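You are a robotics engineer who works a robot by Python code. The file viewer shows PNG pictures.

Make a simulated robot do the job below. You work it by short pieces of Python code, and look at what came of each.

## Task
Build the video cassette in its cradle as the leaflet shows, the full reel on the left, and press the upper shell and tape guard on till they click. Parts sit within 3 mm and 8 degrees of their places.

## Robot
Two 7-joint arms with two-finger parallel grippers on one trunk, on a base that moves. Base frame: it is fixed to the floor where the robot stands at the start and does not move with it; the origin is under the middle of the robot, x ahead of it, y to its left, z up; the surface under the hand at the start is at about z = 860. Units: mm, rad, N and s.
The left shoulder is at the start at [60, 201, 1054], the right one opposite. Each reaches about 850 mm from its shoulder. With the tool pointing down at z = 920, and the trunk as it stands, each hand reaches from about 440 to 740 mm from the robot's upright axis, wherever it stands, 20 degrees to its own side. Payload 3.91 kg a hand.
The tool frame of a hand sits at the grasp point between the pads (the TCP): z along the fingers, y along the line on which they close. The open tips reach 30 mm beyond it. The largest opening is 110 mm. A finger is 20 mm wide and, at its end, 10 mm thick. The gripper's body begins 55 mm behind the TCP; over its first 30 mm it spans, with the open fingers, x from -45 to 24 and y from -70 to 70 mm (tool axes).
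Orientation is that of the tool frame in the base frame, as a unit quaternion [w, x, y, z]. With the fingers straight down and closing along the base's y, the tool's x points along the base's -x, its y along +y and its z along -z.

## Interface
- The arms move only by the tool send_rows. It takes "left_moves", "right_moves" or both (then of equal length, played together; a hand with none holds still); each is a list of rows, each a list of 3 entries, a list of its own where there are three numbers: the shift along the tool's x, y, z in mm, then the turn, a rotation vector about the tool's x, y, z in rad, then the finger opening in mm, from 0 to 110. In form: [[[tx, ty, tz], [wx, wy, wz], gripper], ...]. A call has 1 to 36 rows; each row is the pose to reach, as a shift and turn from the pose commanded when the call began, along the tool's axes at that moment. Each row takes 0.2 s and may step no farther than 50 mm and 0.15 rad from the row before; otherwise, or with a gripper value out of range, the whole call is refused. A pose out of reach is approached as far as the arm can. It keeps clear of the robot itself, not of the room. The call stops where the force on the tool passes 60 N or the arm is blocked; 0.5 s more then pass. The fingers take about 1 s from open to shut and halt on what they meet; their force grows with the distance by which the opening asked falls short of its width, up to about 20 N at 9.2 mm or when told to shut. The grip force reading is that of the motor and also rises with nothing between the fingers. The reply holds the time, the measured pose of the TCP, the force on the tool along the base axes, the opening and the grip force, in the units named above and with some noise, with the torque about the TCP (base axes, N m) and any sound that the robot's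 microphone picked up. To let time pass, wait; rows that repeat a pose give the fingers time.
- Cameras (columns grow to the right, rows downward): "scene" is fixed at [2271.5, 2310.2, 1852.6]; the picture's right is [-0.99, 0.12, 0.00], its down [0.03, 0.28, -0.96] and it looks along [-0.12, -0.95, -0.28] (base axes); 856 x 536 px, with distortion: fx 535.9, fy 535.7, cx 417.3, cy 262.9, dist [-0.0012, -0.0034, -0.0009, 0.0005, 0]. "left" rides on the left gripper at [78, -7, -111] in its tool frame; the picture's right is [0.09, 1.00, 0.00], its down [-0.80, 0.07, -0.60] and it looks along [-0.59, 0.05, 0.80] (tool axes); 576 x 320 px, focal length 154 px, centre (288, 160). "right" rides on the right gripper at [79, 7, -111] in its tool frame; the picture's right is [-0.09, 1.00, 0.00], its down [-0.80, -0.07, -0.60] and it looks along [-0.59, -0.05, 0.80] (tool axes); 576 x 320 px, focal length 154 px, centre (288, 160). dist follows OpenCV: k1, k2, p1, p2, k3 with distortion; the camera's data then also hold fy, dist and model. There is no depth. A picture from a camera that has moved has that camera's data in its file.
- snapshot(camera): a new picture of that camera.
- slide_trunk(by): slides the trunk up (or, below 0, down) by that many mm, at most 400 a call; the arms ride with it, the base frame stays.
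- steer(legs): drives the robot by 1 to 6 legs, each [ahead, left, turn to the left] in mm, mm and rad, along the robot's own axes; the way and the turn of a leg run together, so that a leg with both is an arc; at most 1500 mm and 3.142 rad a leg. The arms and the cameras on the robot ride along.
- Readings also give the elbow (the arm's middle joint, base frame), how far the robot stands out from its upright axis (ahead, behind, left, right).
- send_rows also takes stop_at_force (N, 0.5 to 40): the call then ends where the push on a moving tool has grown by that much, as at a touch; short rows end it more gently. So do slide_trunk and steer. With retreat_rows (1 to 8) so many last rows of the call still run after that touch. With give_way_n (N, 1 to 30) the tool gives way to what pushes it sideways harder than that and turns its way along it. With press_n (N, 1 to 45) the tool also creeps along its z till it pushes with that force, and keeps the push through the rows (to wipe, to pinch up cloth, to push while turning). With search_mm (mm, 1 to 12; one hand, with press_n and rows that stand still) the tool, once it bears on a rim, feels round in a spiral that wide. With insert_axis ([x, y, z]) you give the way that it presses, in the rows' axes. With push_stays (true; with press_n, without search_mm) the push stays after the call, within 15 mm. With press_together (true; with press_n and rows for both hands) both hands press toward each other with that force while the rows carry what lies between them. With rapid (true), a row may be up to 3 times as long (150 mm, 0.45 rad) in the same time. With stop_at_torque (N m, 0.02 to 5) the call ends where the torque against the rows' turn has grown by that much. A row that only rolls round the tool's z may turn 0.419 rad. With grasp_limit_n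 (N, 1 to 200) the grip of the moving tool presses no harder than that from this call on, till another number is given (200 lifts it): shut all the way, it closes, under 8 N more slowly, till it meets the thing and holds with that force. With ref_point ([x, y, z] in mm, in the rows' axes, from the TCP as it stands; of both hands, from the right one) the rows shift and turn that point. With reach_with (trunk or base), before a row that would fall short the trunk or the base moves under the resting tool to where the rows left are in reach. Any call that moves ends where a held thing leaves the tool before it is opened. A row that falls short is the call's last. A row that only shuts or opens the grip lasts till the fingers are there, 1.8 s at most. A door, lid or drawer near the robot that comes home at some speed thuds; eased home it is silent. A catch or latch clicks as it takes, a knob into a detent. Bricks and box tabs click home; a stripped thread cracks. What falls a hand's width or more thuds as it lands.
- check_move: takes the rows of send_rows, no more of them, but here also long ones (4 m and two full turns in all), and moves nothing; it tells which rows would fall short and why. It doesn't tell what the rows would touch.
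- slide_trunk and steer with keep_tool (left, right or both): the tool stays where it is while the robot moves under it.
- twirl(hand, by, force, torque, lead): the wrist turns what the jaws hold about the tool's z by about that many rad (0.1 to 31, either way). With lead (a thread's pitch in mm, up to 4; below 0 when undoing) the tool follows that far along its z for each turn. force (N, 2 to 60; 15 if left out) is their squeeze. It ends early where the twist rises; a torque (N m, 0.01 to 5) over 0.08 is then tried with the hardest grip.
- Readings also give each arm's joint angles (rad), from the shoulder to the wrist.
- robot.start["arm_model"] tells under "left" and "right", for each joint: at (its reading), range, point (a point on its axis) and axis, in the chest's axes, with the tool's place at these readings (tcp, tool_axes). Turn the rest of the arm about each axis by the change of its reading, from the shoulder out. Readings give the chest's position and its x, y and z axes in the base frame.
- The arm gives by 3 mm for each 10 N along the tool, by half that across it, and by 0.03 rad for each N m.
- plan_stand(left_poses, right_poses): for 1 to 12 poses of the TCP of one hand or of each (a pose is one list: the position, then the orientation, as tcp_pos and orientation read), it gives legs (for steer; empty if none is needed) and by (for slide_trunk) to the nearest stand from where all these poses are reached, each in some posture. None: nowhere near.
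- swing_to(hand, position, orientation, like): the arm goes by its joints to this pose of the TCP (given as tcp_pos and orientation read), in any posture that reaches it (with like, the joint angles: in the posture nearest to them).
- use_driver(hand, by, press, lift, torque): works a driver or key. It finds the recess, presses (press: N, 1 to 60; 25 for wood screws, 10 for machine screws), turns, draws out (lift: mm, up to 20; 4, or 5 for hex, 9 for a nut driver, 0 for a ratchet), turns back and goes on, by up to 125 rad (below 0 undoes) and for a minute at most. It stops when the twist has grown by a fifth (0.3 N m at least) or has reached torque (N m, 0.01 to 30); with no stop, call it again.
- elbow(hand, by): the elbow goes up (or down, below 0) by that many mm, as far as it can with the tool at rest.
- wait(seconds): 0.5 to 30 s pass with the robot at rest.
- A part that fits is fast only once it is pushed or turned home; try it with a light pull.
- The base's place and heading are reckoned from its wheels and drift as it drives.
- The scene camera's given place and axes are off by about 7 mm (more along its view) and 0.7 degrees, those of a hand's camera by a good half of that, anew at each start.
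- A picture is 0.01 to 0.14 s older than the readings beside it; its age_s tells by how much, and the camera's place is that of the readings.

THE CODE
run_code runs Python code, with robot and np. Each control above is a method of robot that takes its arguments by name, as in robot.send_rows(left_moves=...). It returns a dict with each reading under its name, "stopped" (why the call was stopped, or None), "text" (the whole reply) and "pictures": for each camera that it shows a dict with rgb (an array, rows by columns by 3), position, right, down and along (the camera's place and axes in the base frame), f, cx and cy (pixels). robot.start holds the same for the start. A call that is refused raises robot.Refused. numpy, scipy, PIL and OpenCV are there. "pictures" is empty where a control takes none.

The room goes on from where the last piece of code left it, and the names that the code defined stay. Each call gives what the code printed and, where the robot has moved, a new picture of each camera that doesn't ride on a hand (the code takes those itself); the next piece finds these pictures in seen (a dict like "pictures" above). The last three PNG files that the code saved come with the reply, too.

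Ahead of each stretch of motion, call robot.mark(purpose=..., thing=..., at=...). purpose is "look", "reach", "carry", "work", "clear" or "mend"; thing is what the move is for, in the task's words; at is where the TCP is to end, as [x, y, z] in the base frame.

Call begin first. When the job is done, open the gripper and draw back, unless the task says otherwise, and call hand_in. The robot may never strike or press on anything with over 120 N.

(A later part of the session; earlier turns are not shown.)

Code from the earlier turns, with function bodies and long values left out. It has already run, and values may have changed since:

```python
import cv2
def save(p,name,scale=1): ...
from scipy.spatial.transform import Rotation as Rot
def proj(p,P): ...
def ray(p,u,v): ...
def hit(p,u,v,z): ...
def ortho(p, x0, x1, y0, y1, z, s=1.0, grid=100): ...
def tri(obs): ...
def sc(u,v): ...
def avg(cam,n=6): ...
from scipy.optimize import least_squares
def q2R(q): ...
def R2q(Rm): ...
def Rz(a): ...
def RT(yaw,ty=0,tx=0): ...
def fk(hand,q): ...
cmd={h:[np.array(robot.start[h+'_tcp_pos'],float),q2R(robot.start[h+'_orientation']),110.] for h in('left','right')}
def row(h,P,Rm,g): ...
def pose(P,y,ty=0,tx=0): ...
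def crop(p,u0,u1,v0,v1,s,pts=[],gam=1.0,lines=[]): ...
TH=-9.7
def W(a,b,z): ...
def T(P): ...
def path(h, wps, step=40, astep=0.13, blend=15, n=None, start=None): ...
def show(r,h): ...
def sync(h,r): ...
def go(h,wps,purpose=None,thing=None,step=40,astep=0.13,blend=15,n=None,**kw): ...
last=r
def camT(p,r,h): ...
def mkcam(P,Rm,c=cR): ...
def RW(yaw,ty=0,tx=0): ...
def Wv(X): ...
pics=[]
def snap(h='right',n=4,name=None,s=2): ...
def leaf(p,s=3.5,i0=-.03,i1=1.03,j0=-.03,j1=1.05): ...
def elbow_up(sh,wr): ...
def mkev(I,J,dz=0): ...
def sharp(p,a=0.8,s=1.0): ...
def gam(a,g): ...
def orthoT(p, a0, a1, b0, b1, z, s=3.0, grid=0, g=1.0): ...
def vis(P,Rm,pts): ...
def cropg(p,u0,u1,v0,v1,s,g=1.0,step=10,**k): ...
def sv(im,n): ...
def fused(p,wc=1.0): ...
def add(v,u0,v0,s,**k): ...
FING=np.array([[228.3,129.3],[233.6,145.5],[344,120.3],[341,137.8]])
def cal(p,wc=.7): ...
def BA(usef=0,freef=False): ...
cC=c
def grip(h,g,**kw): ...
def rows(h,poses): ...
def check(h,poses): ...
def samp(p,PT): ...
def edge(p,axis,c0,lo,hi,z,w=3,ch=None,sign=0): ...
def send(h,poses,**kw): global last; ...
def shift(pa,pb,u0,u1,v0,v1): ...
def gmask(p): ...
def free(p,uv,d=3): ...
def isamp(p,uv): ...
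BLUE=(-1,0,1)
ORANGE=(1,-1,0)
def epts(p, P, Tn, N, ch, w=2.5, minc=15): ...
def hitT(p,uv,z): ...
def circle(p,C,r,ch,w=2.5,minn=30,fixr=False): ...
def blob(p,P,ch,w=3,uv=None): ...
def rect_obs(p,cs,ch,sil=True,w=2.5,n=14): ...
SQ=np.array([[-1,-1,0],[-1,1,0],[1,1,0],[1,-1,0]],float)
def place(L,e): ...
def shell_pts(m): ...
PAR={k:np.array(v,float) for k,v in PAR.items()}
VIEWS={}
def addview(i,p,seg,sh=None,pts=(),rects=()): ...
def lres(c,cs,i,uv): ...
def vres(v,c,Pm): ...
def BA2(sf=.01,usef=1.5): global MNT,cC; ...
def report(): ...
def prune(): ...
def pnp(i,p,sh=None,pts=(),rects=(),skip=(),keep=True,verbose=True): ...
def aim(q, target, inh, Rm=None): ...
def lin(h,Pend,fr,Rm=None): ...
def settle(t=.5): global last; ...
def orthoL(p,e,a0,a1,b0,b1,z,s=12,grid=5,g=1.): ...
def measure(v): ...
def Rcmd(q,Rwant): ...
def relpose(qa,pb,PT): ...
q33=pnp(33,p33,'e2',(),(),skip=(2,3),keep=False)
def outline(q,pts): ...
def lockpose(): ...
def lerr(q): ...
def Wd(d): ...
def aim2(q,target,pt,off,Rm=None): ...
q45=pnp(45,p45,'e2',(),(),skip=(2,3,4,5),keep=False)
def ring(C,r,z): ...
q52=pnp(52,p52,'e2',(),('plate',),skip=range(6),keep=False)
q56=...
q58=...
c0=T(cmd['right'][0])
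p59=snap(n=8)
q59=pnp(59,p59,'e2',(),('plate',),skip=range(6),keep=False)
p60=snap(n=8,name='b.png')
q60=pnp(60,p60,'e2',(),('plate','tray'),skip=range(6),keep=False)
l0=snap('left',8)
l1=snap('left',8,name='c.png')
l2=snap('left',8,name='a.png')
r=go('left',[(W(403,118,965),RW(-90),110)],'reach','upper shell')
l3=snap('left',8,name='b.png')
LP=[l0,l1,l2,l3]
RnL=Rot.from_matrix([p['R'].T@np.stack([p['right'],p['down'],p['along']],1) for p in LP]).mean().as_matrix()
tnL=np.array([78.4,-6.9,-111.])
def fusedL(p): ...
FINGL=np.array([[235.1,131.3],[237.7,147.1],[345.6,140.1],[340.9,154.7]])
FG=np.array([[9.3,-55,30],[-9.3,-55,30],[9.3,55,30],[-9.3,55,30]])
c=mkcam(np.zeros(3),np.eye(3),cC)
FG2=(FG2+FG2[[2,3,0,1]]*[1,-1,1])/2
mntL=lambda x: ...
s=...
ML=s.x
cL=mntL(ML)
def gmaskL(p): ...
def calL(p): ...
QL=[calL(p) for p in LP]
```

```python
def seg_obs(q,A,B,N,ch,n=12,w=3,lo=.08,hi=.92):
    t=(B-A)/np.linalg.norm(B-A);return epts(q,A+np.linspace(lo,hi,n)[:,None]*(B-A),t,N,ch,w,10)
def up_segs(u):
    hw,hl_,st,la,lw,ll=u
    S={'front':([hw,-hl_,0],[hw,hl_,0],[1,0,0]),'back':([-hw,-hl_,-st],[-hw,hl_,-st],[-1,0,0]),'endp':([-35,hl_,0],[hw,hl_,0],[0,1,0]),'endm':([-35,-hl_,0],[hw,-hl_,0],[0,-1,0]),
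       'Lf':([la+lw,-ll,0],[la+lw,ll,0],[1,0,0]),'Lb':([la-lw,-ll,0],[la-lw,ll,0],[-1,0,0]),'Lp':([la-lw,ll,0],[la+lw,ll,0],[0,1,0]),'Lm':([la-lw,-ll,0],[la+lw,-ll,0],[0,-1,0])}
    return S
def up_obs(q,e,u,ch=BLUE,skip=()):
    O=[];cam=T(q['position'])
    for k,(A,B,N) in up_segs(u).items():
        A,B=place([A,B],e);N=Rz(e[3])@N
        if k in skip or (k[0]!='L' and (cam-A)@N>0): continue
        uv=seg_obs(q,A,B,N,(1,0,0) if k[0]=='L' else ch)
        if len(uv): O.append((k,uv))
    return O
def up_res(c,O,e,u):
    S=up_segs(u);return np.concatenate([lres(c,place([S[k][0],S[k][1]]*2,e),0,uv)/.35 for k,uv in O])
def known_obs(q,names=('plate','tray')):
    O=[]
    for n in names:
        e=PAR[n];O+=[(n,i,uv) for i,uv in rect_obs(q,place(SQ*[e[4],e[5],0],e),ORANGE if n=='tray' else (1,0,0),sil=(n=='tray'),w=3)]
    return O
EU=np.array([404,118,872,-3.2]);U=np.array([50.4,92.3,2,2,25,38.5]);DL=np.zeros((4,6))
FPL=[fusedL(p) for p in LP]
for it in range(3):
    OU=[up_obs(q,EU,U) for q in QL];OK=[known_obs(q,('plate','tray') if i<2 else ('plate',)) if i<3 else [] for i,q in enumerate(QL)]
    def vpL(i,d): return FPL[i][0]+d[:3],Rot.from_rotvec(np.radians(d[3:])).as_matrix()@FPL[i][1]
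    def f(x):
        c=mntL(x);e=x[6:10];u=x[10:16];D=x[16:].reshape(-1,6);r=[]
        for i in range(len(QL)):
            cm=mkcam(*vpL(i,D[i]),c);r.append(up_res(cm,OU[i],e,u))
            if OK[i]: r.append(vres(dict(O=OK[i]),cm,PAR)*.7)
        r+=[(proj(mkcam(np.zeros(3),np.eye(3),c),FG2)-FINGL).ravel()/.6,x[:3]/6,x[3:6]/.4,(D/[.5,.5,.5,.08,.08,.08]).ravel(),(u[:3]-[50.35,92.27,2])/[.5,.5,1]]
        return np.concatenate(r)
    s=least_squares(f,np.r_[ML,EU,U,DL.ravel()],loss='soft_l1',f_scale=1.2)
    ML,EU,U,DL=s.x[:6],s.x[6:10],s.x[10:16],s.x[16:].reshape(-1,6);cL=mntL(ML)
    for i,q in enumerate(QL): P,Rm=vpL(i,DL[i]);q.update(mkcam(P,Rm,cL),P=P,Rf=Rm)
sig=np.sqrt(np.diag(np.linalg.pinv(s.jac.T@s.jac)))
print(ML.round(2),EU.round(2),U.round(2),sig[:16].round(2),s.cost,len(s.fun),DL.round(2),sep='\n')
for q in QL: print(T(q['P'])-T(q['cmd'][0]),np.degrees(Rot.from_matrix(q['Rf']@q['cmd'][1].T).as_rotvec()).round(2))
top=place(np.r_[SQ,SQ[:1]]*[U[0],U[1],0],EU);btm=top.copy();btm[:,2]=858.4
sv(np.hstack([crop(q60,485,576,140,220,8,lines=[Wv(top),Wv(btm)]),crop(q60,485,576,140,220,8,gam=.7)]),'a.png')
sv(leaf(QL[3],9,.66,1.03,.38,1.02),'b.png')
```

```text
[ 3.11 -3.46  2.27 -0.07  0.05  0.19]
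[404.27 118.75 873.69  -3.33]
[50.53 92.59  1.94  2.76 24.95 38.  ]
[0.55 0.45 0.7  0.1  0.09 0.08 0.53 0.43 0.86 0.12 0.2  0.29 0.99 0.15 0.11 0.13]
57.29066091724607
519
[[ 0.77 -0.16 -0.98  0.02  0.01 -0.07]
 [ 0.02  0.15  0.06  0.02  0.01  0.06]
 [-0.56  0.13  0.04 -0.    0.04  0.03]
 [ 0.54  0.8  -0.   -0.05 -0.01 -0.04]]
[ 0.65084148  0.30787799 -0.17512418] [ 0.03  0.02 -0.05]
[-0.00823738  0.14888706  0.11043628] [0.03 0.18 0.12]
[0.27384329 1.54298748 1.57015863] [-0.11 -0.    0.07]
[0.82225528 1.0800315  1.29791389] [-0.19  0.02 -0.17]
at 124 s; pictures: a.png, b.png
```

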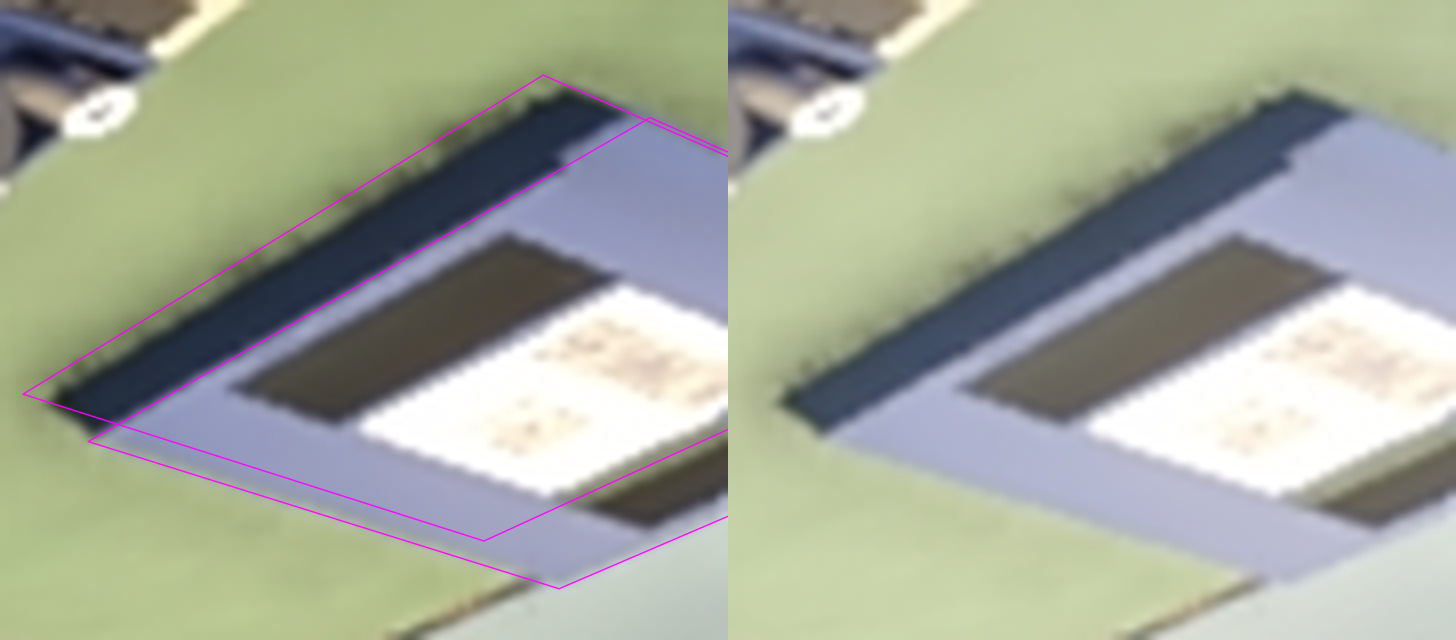

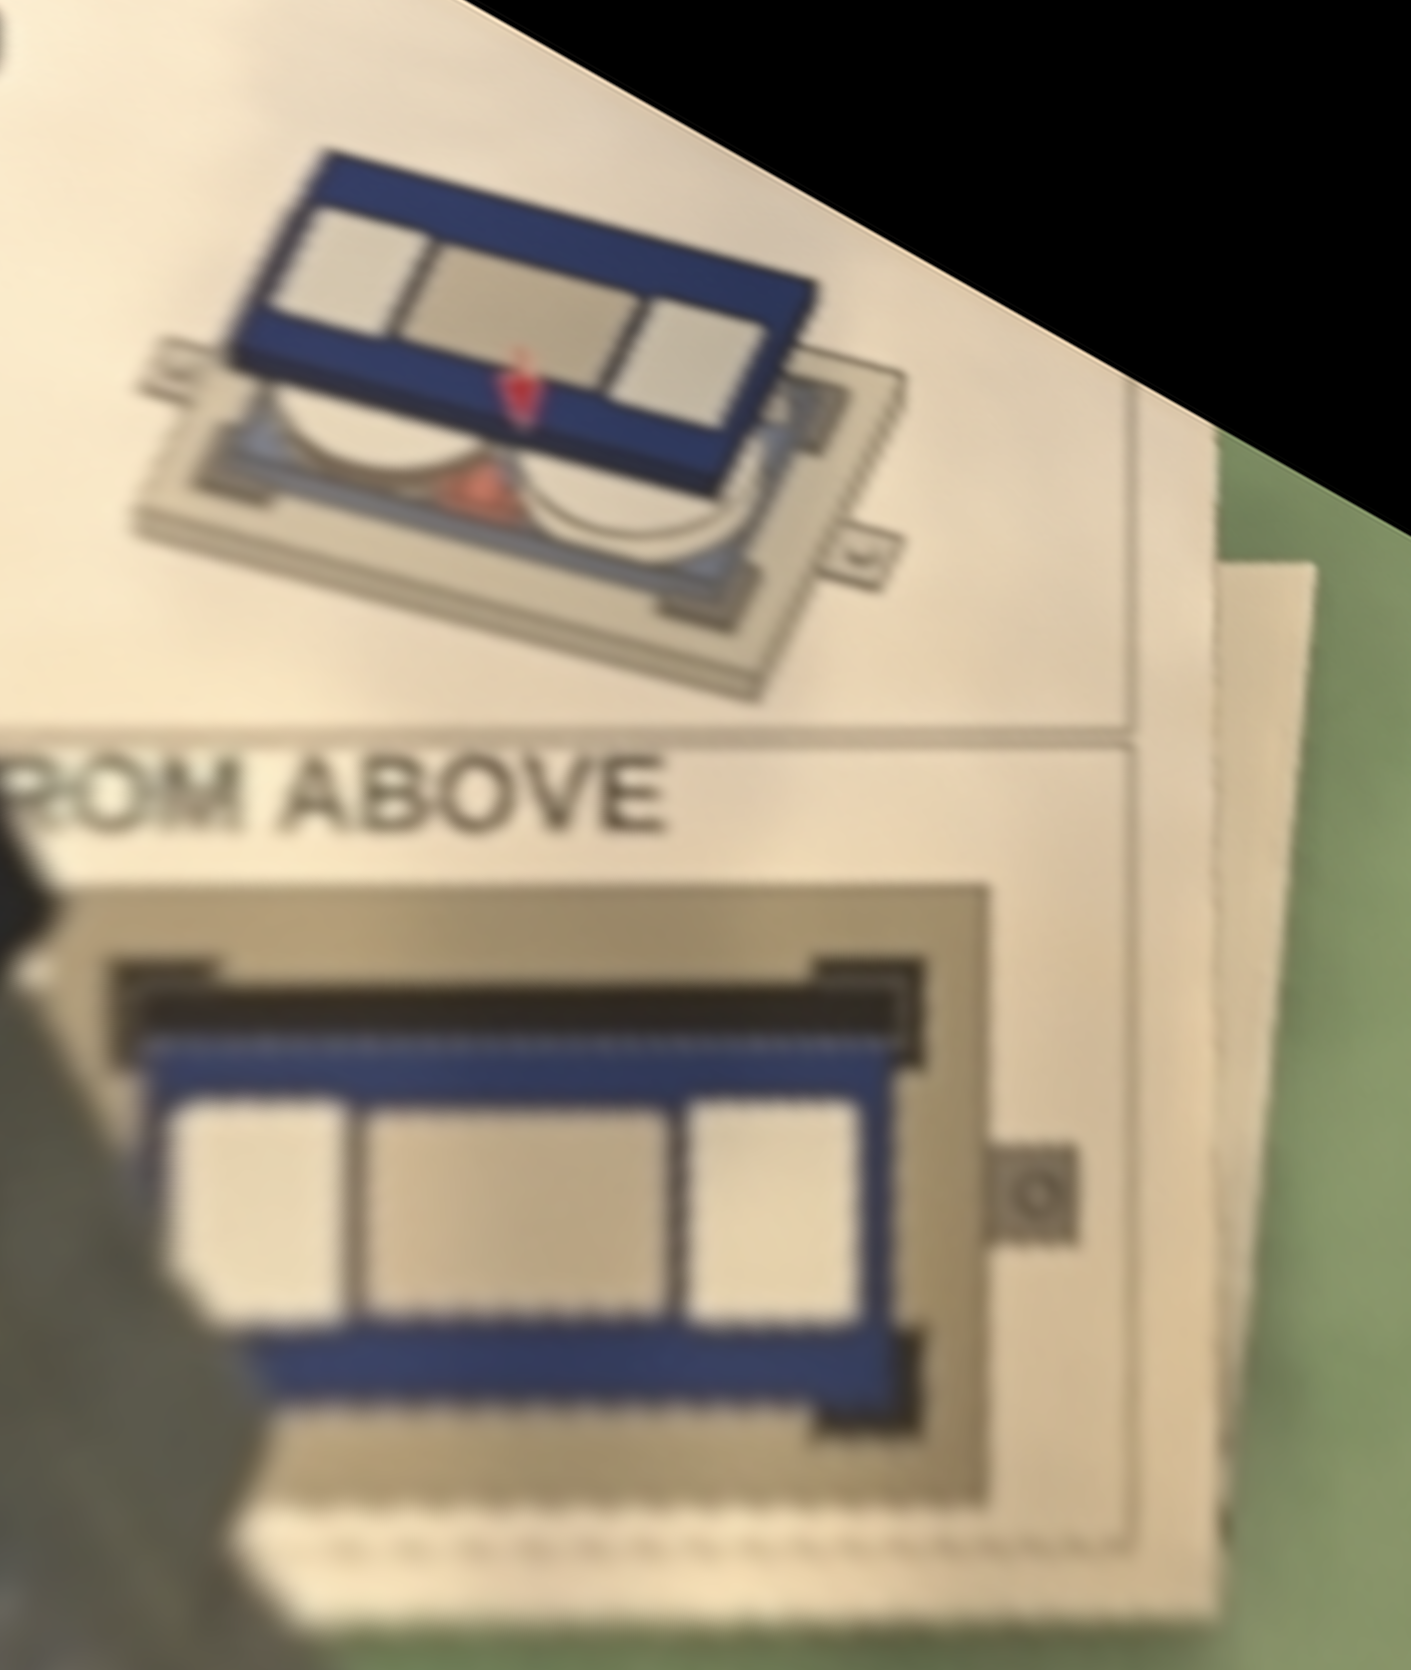

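```python
def upfit(q,e0,full=False,skip=()):
    e=np.array(e0,float)
    for it in range(3):
        O=up_obs(q,e,U,skip=skip);s=least_squares(lambda x:up_res(q,O,x,U),e,loss='soft_l1',f_scale=1.2);e=s.x
    print('up',e.round(2),[(k,len(u)) for k,u in O],'rms %.2f'%s.fun.std());return e
off=np.array([.7,.9,1.1]);tg=np.r_[EU[:2],894]-off
r=go('left',[(W(tg[0],tg[1],925),RW(-90+EU[3]+.1),110),(W(*tg),None,110)],'reach','upper shell',step=18,blend=5)
print(r['left_joint angles'],T(r['left_elbow']))
l4=snap('left',6);ql4=calL(l4);e=upfit(ql4,EU);print(e[:3]-T(ql4['P']))
if abs(e[:2]-T(ql4['P'])[:2]).max()<2.5 and len(up_obs(ql4,e,U))>=5:
    r=grip('left',88)
    l5=snap('left',8);ql5=calL(l5);e5=upfit(ql5,e);print(e5[:3]-T(ql5['P']))
    sv(cropg(l5,170,410,0,200,6,.8),'a.png')
else: save(l4,'a.png',2)
```

```text
left t 125.9 stop None | T [404.2 117.8 895.1] yawT -93.0 [ 0.1 -0.2] F [0.3, -0.4, -0.7] Tq [0.02, 0.02, 0.01] w 110.1 gf 0.1
    left joints allow a turn about the tool's z of [1.571, -5.236]
[0.138, 0.927, -0.01, 1.051, -0.37, 1.14, -1.607] [ 120.35901897  124.09177231 1232.2       ]
pic 65
up [403.42 117.24 874.69  -3.36] [('front', 7), ('back', 8), ('endp', 12), ('Lf', 12), ('Lb', 12), ('Lp', 12), ('Lm', 12)] rms 0.74
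[ -0.47092347  -0.42168587 -21.23740412]
left t 126.9 stop None | T [404.2 117.8 895.4] yawT -93.0 [ 0.1 -0.2] F [-1.0, 0.7, -0.3] Tq [-0.09, -0.03, 0.0] w 100.0 gf 20.4
    left_mean force [-0.26, 0.12, 0.33]
    right_mean force [0.01, 0.17, 0.16]
    left joints allow a turn about the tool's z of [1.571, -5.236]
pic 66
up [404.06 117.65 874.15  -3.33] [('front', 8), ('back', 7), ('endp', 12), ('Lf', 12), ('Lb', 12), ('Lp', 12), ('Lm', 12)] rms 0.72
[  0.12473288  -0.07511259 -22.08076513]
at 127 s; pictures: scene, a.png
```

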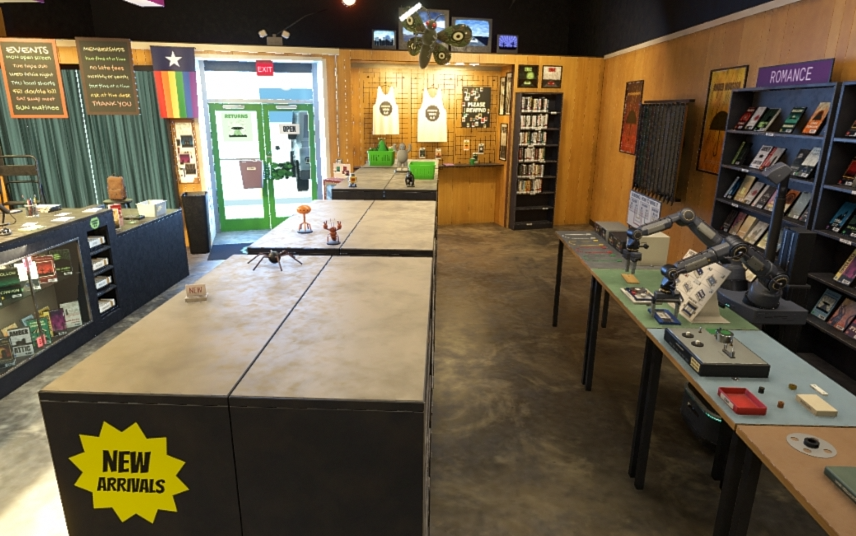

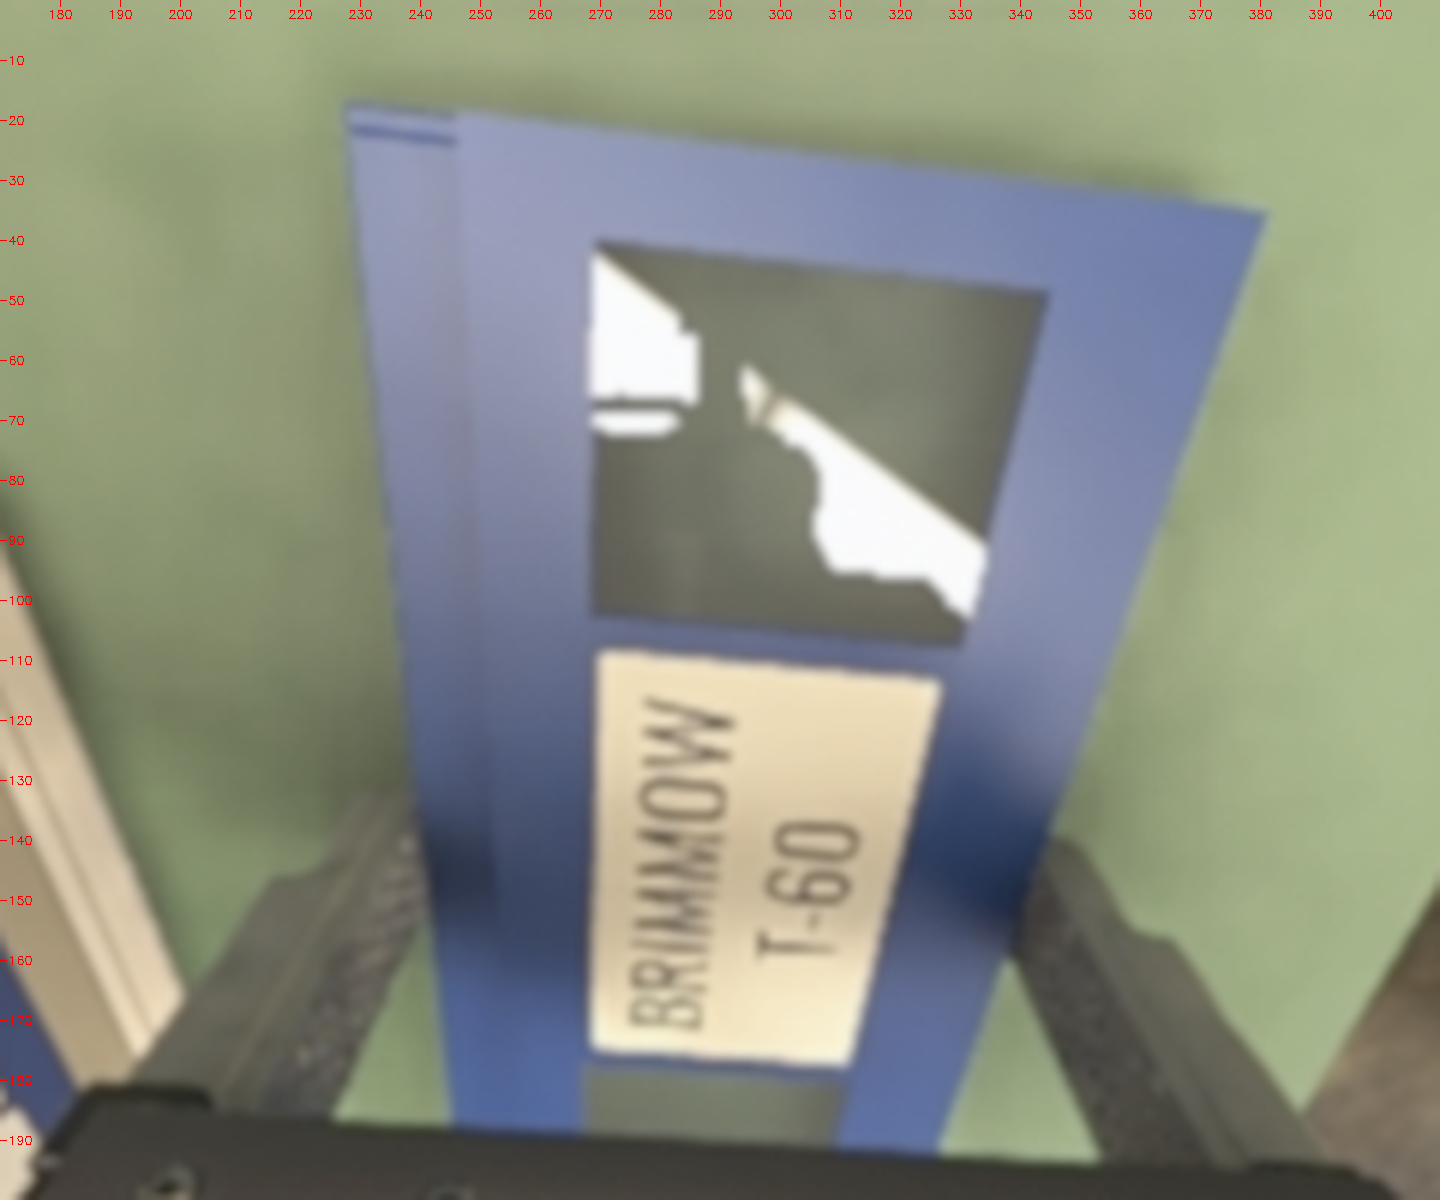

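```python
uin=ql5['Rf'].T@(Wv(e5[:3])-ql5['P']);uR=ql5['Rf'].T@Rz(TH+e5[3]);print(uin)
e2=PAR['e2']
robot.mark(purpose='carry',thing='upper shell',at=W(e2[0],e2[1],934).tolist())
z0=last['trunk travel left (down, up)']
r=robot.slide_trunk(by=60);last=r;print(z0,r['trunk travel left (down, up)'],r['chest position'],r['stopped'])
for h in('left','right'): cmd[h][0]=cmd[h][0]+[0,0,60];show(r,h);print(T(cmd[h][0]))
off=np.array([.7,.4,1.8]);tg=np.r_[e2[:2],935]-off;Rm=Rz(e2[3]-e5[3])@cmd['left'][1]
r=go('left',[(W(tg[0],tg[1]+15,955),Rm,88),(W(*tg),None,88)],step=32,blend=12)
print(r['left_joint angles'],T(r['left_elbow']),r['chest position'])
l6=snap('left',8);ql6=calL(l6);p61=snap('right',8,name='b.png')
sv(cropg(l6,150,430,0,200,5,.9),'a.png')
print(T(ql6['P']+ql6['Rf']@uin))
```

```text
[ 0.00991605  0.19377605 22.08039269]
[-499.0, 91.0] [-559.0, 31.0] [91.7, -197.2, 1116.2] None
left t 128.2 stop None | T [404.1 119.6 955.7] yawT -93.0 [ 0.1 -0.2] F [-0.2, -0.3, -0.5] Tq [0.03, 0.01, 0.02] w 100.0 gf 20.2
[403.56838482 117.85046029 952.9       ]
right t 128.2 stop None | T [ 400.7 -408.8 1023.7] yawT 20.0 [-0.1  0.1] F [0.5, -0.5, 0.5] Tq [0.01, 0.0, 0.01] w 39.8 gf 0.1
[ 400. -410. 1025.]
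left t 131.6 stop None | T [ 412.3 -186.1  935.8] yawT -90.1 [-0.2 -0. ] F [0.3, -0.2, -1.1] Tq [0.0, 0.0, -0.02] w 100.0 gf 20.0
    left joints allow a turn about the tool's z of [2.094, -4.538]
[-0.347, 1.251, -0.014, 0.824, -0.342, 1.204, -1.077] [ 153.05450487  -49.37942185 1254.8       ] [92.0, -197.9, 1116.2]
pic 67
pic 68
[ 412.41841431 -186.51679763  914.03213029]
at 132 s; pictures: scene, b.png, a.png
```

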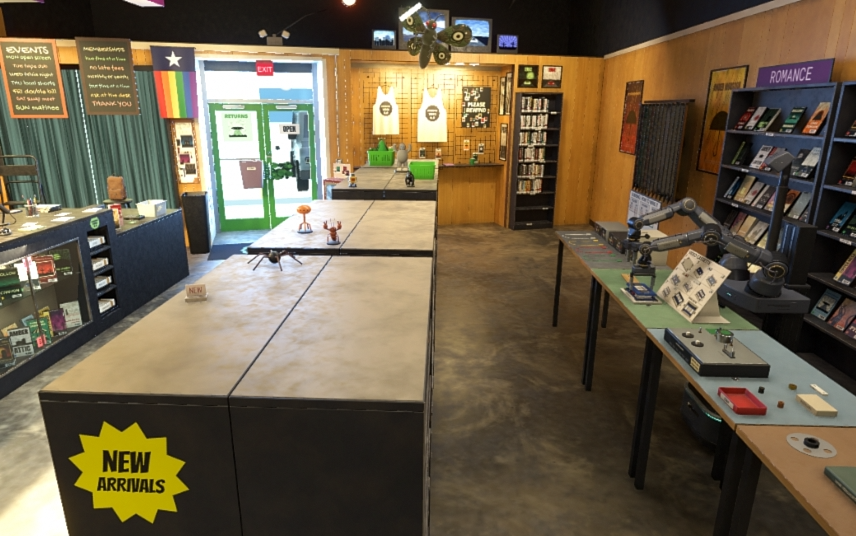

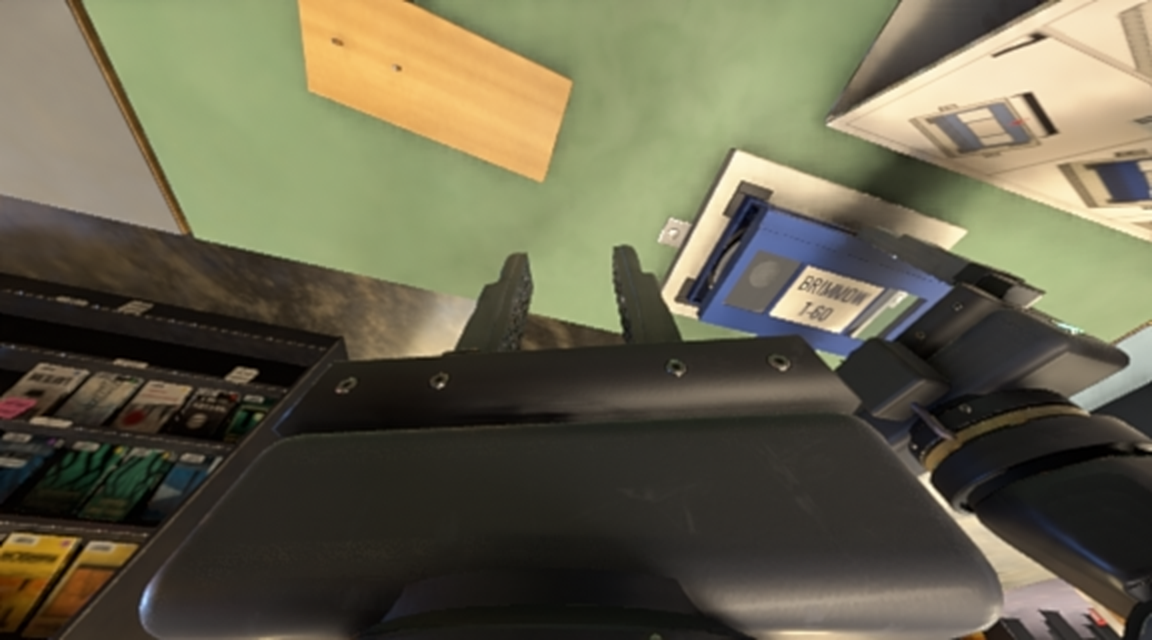

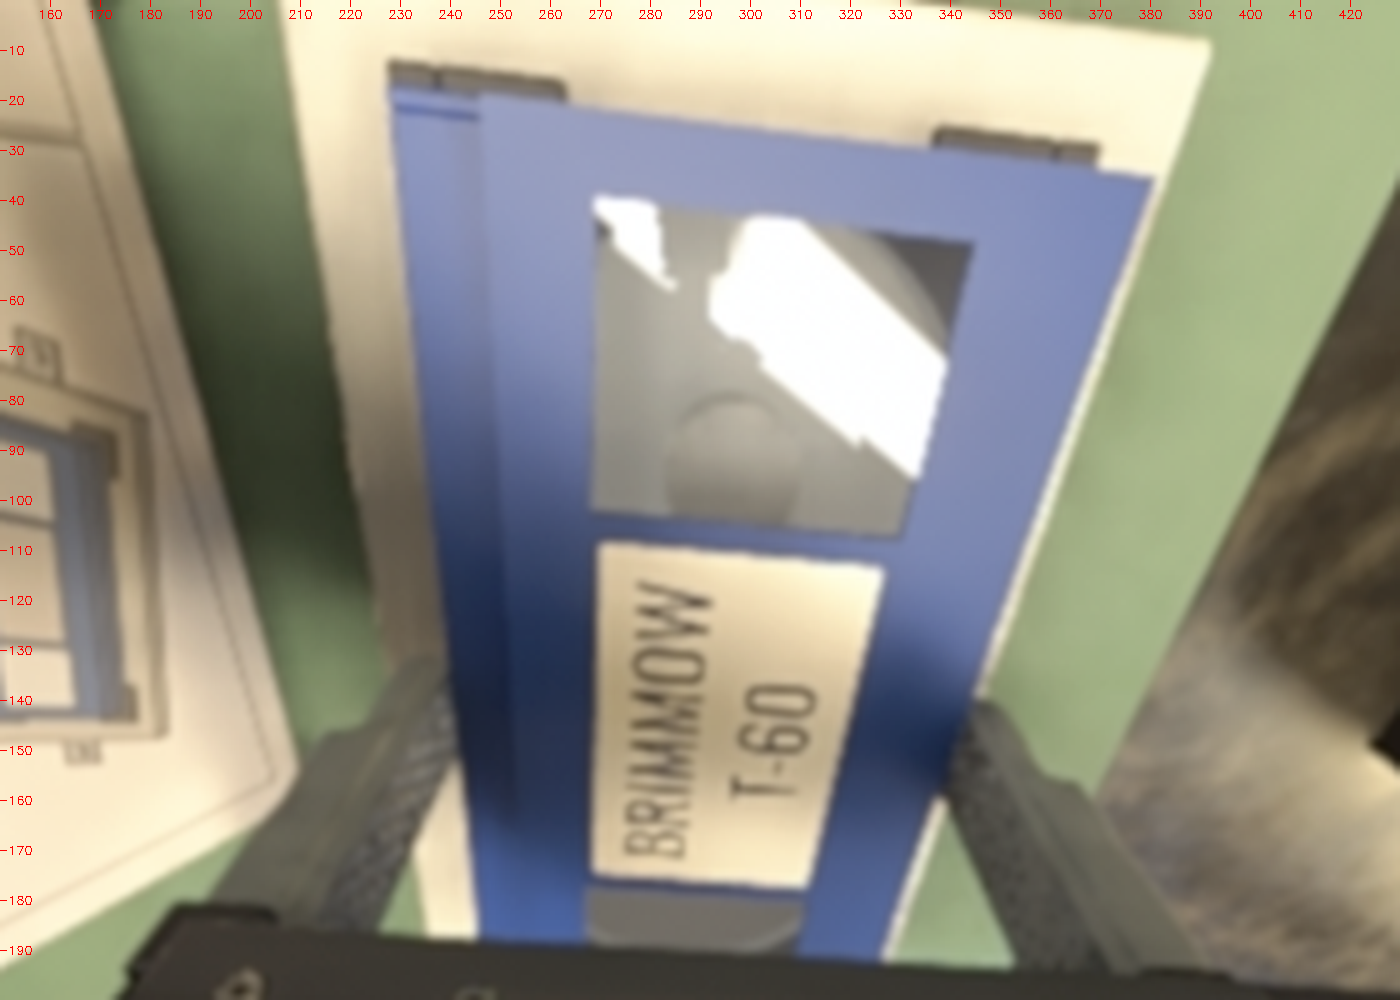

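```python
pe=PAR['plate'];print(pe,e2)
def eL(q,axis,c0,lo,hi,z,ch,sgn,w=2.5):
    # edge in the plate's own frame; ch falls toward sgn
    t=np.linspace(lo,hi,10);P=np.stack([t*0+c0,t,t*0+z-pe[2]] if axis=='a' else [t,t*0+c0,t*0+z-pe[2]],1)
    k=0 if axis=='a' else 1;N=np.eye(3)[k]*sgn
    uv=epts(q,place(P,pe),np.eye(3)[1-k],N,ch,w,10)
    if len(uv)<4: return np.nan
    return round(float(np.median(((hitT(q,uv,z)-pe[:3])@Rz(pe[3]))[:,k])),2)
RD=(1,0,0);DK=(-1,0,0)
def survey(nm,q,shell=True):
    print(nm,'plate a',[eL(q,'a',s*75,lo,hi,pe[2],RD,s) for lo,hi in((-105,-40),(40,105)) for s in(-1,1)],'b',[eL(q,'b',s*115,25,70,pe[2],RD,s) for s in(-1,1)])
    print('   br a',[eL(q,'a',1.3+s*59.2,lo,hi,876.2,DK,s,1.8) for lo,hi in((-99,-78),(78,99)) for s in(-1,1)],'b',[eL(q,'b',s*101,lo,hi,876.2,DK,s,1.8) for s in(-1,1) for lo,hi in((-55,-33),(35,57))])
    if shell: print('   sh a',[eL(q,'a',1.6+s*50.3,lo,hi,885.3,BLUE,s,1.8) for lo,hi in((-68,-20),(20,68)) for s in(-1,1)],'b',[eL(q,'b',.3+s*92.3,-25,25,885.3,BLUE,s,1.8) for s in(-1,1)])
for nm,q in[('12',VIEWS[12]['q']),('23',VIEWS[23]['q']),('33',q33),('45',q45),('52',q52),('56',q56),('58',q58),('59',q59)]: survey(nm,q)
survey('L6',ql6,False)
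print([eL(ql6,'a',1.3+s*59.2,99,100.3,876.2,DK,s,2) for s in(-1,1)])
e6=upfit(ql6,[412.4,-186.5,914,-.2]);print((e6[:3]-pe[:3])@Rz(pe[3]),e6[3]-pe[3])
```

```text
[ 410.36843374 -187.064073    872.43302445   -0.20109921   74.7976279   115.0957923 ] [ 412.05578317 -186.72149431  885.27820383   -0.16798052]
12 plate a [-74.91, 74.92, -74.8, 74.9] b [nan, nan]
   br a [-57.68, 59.8, -57.86, 60.14] b [-100.91, -101.5, nan, nan]
   sh a [-48.38, 51.86, -48.56, 51.79] b [-91.26, 92.52]
23 plate a [nan, nan, -74.48, 74.81] b [nan, 114.96]
   br a [nan, nan, -57.51, 60.34] b [nan, nan, 100.85, 100.88]
   sh a [nan, nan, nan, 51.67] b [nan, 93.42]
33 plate a [nan, 75.05, -74.2, 75.24] b [nan, nan]
   br a [nan, nan, -57.27, 61.0] b [nan, nan, nan, nan]
   sh a [nan, 51.85, -48.46, 51.8] b [nan, 92.38]
45 plate a [nan, 74.93, nan, 75.45] b [-114.94, 114.85]
   br a [-57.6, 60.31, nan, 61.3] b [-101.46, -101.36, 101.57, 101.11]
   sh a [-48.7, nan, -48.87, nan] b [-91.67, 92.35]
52 plate a [-74.85, 74.66, nan, nan] b [-114.98, nan]
   br a [-58.28, 60.16, nan, nan] b [-100.66, -100.78, nan, nan]
   sh a [-48.5, 51.85, nan, nan] b [-92.27, nan]
56 plate a [nan, nan, nan, nan] b [nan, 114.54]
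   br a [nan, nan, nan, 59.93] b [nan, nan, 100.94, 101.16]
   sh a [-48.62, 51.92, -48.47, 51.83] b [nan, nan]
58 plate a [nan, nan, nan, nan] b [nan, nan]
   br a [nan, nan, -57.88, 60.03] b [nan, nan, nan, nan]
   sh a [-48.58, 51.93, -48.54, 51.92] b [nan, 92.37]
59 plate a [-74.71, 74.64, -74.66, 74.8] b [nan, nan]
   br a [-57.89, 59.99, -57.54, 59.58] b [nan, -100.9, 100.61, 100.09]
   sh a [-48.54, 51.92, -48.38, 51.84] b [-91.7, 92.01]
L6 plate a [nan, 75.32, -74.95, 74.76] b [nan, nan]
   br a [-58.16, nan, -58.35, nan] b [nan, nan, nan, nan]
[-57.82, 59.67]
up [ 412.45 -186.65  913.63   -0.37] [('front', 8), ('back', 7), ('endp', 12), ('Lf', 12), ('Lb', 12), ('Lp', 12), ('Lm', 12)] rms 1.06
[ 2.07677894  0.42175488 41.19912461] -0.16587391629112366
at 132 s; pictures: none, as the robot has not moved
```

```python
def uerr(ql):
    z=T(ql['P']+ql['Rf']@uin);e=upfit(ql,[*z,-.3]);u=(e[:3]-pe[:3])@Rz(pe[3])
    pa=np.array([[eL(ql,'a',s*75,lo,hi,pe[2],RD,s,2.5) for s in(-1,1)] for lo,hi in((-62,-35),(20,60),(60,105))])
    bb=[eL(ql,'b',101,lo,hi,876.2,DK,1,3.5) for lo,hi in((-55,-33),(35,57))]
    print('plate a',pa.tolist(),'br b',bb,'plate b',eL(ql,'b',115,58,73,pe[2],RD,1,3.5))
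    da=np.nanmean(pa.mean(1));db=np.nanmean(bb)-100.85;dz=(np.nanmean(pa[:,1]-pa[:,0])/149.6-1)*(ql['position'][2]-pe[2])
    yaw=np.degrees((bb[1]-bb[0])/90)
    err=np.array([u[0]-da-1.68,u[1]-db-.4,e[2]-dz]);print('err',err.round(2),'yaw up',e[3]-pe[3],'yaw br',yaw,'P-cmd',(T(ql['P'])-[da,db,dz]-T(ql['cmd'][0])).round(2));return err
err=uerr(ql6)
q61=pnp(61,p61,None,(),('tray',),keep=False);survey('R',q61)
e=upfit(q61,[412.4,-186.5,914,-.2],skip=('endp','front'));print((e[:3]-pe[:3])@Rz(pe[3]))
sv(cropg(q61,325,435,70,180,11,.7),'a.png')
```

```text
up [ 412.45 -186.65  913.63   -0.37] [('front', 8), ('back', 7), ('endp', 12), ('Lf', 12), ('Lb', 12), ('Lp', 12), ('Lm', 12)] rms 1.05
plate a [[nan, nan], [-75.21, 74.85], [-74.87, 74.7]] br b [99.48, 99.42] plate b nan
err [  0.53   1.42 913.39] yaw up -0.1681985367303888 yaw br -0.03819718634205633 P-cmd [0.95 2.   2.66]
pnp 61 [('tray', 0), ('tray', 2), ('tray', 3)] rms 0.29 d [-0.02 -0.17 -0.62  0.   -0.   -0.01] 
  P [ 401.07 -410.46 1024.65] P-cmd [ 1.07 -0.46 -0.35] [ 0.25 -0.23  0.03]
R plate a [-74.46, nan, -74.01, nan] b [nan, 115.98]
   br a [-57.23, 60.42, -56.74, nan] b [-100.99, -101.1, nan, 103.91]
   sh a [-48.42, nan, nan, nan] b [-94.16, 92.25]
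up [ 413.61 -184.07  914.22   -0.46] [('Lf', 9), ('Lb', 12), ('Lp', 12), ('Lm', 12)] rms 0.34
[ 3.22690148  3.00581692 41.78811934]
at 132 s; pictures: a.png
```

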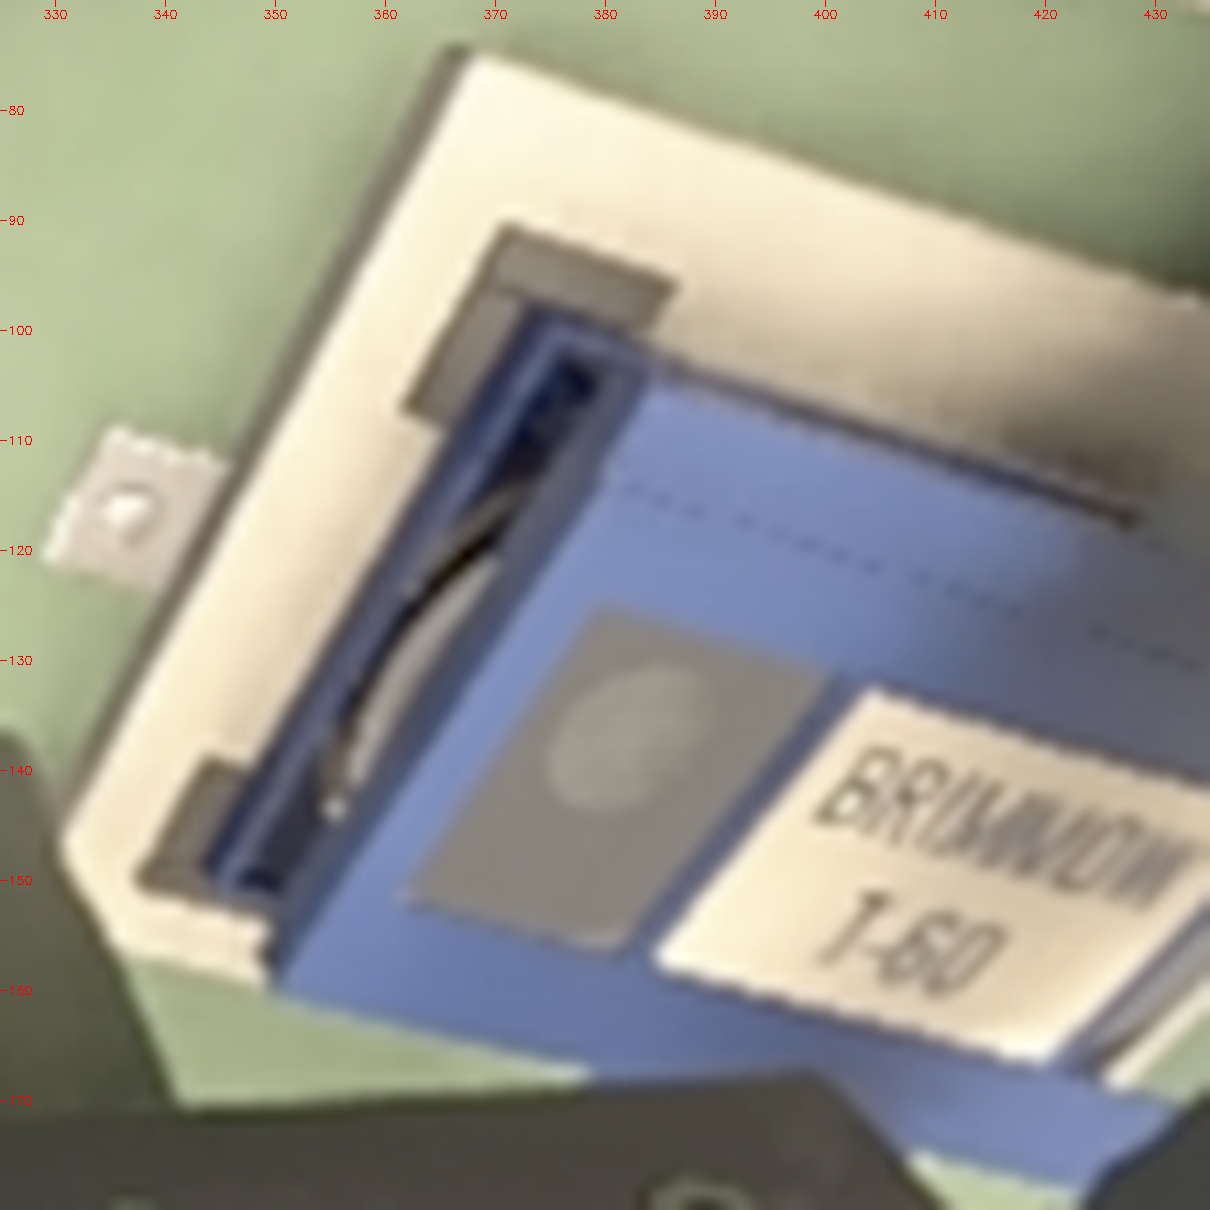

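```python
c0=T(cmd['left'][0]);Rm=Rz(.15)@cmd['left'][1]
r=go('left',[(W(c0[0]-.45,c0[1]-1.05,c0[2]-(err[2]-902.3)),Rm,88)],'carry','upper shell',step=4)
l7=snap('left',8);ql7=calL(l7);err=uerr(ql7)
sv(cropg(l7,150,430,0,200,5,.9),'a.png')
if abs(err[:2]).max()<1.1:
    c0=T(cmd['left'][0]);Pe=W(c0[0]-.65*err[0],c0[1]-.65*err[1],c0[2]-(err[2]-897.6))
    r=send('left',lin('left',Pe,[.2,.4,.6,.8,1]),stop_at_force=5)
    l8=snap('left',8);ql8=calL(l8);err=uerr(ql8)
    sv(cropg(l8,150,430,0,200,5,.9),'a.png')
p62=snap('right',8);sv(cropg(p62,325,435,70,180,11,.6),'b.png')
```

```text
left t 132.6 stop None | T [ 412.2 -187.3  923.8] yawT -90.1 [-0.2  0.1] F [-0.5, -0.8, -1.2] Tq [0.05, -0.01, 0.03] w 100.0 gf 19.6
    left joints allow a turn about the tool's z of [2.094, -4.538]
pic 69
up [ 411.46 -187.46  902.09   -0.35] [('front', 8), ('back', 7), ('endp', 12), ('Lf', 12), ('Lb', 12), ('Lp', 12), ('Lm', 12)] rms 0.98
plate a [[nan, nan], [-74.61, 74.31], [-74.34, 74.28]] br b [99.8, 99.7] plate b nan
err [ -0.5    0.31 902.98] yaw up -0.14712473224547826 yaw br -0.06366197723675453 P-cmd [0.38 1.83 3.21]
left t 133.9 stop None | T [ 411.3 -187.5  919.7] yawT -90.1 [-0.1 -0.1] F [0.4, -0.4, 1.9] Tq [0.01, 0.08, 0.02] w 100.0 gf 20.1
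    left joints allow a turn about the tool's z of [2.094, -4.538]
pic 70
up [ 411.84 -187.87  897.85   -0.37] [('front', 8), ('back', 7), ('endp', 12), ('Lf', 12), ('Lb', 12), ('Lp', 12), ('Lm', 12)] rms 0.87
plate a [[nan, nan], [-75.2, 73.83], [-74.94, 73.79]] br b [99.73, 99.62] plate b nan
err [  0.42  -0.03 898.6 ] yaw up -0.16840135504755935 yaw br -0.07002817496043359 P-cmd [1.02 1.8  4.24]
pic 71
at 134 s; pictures: scene, a.png, b.png
```

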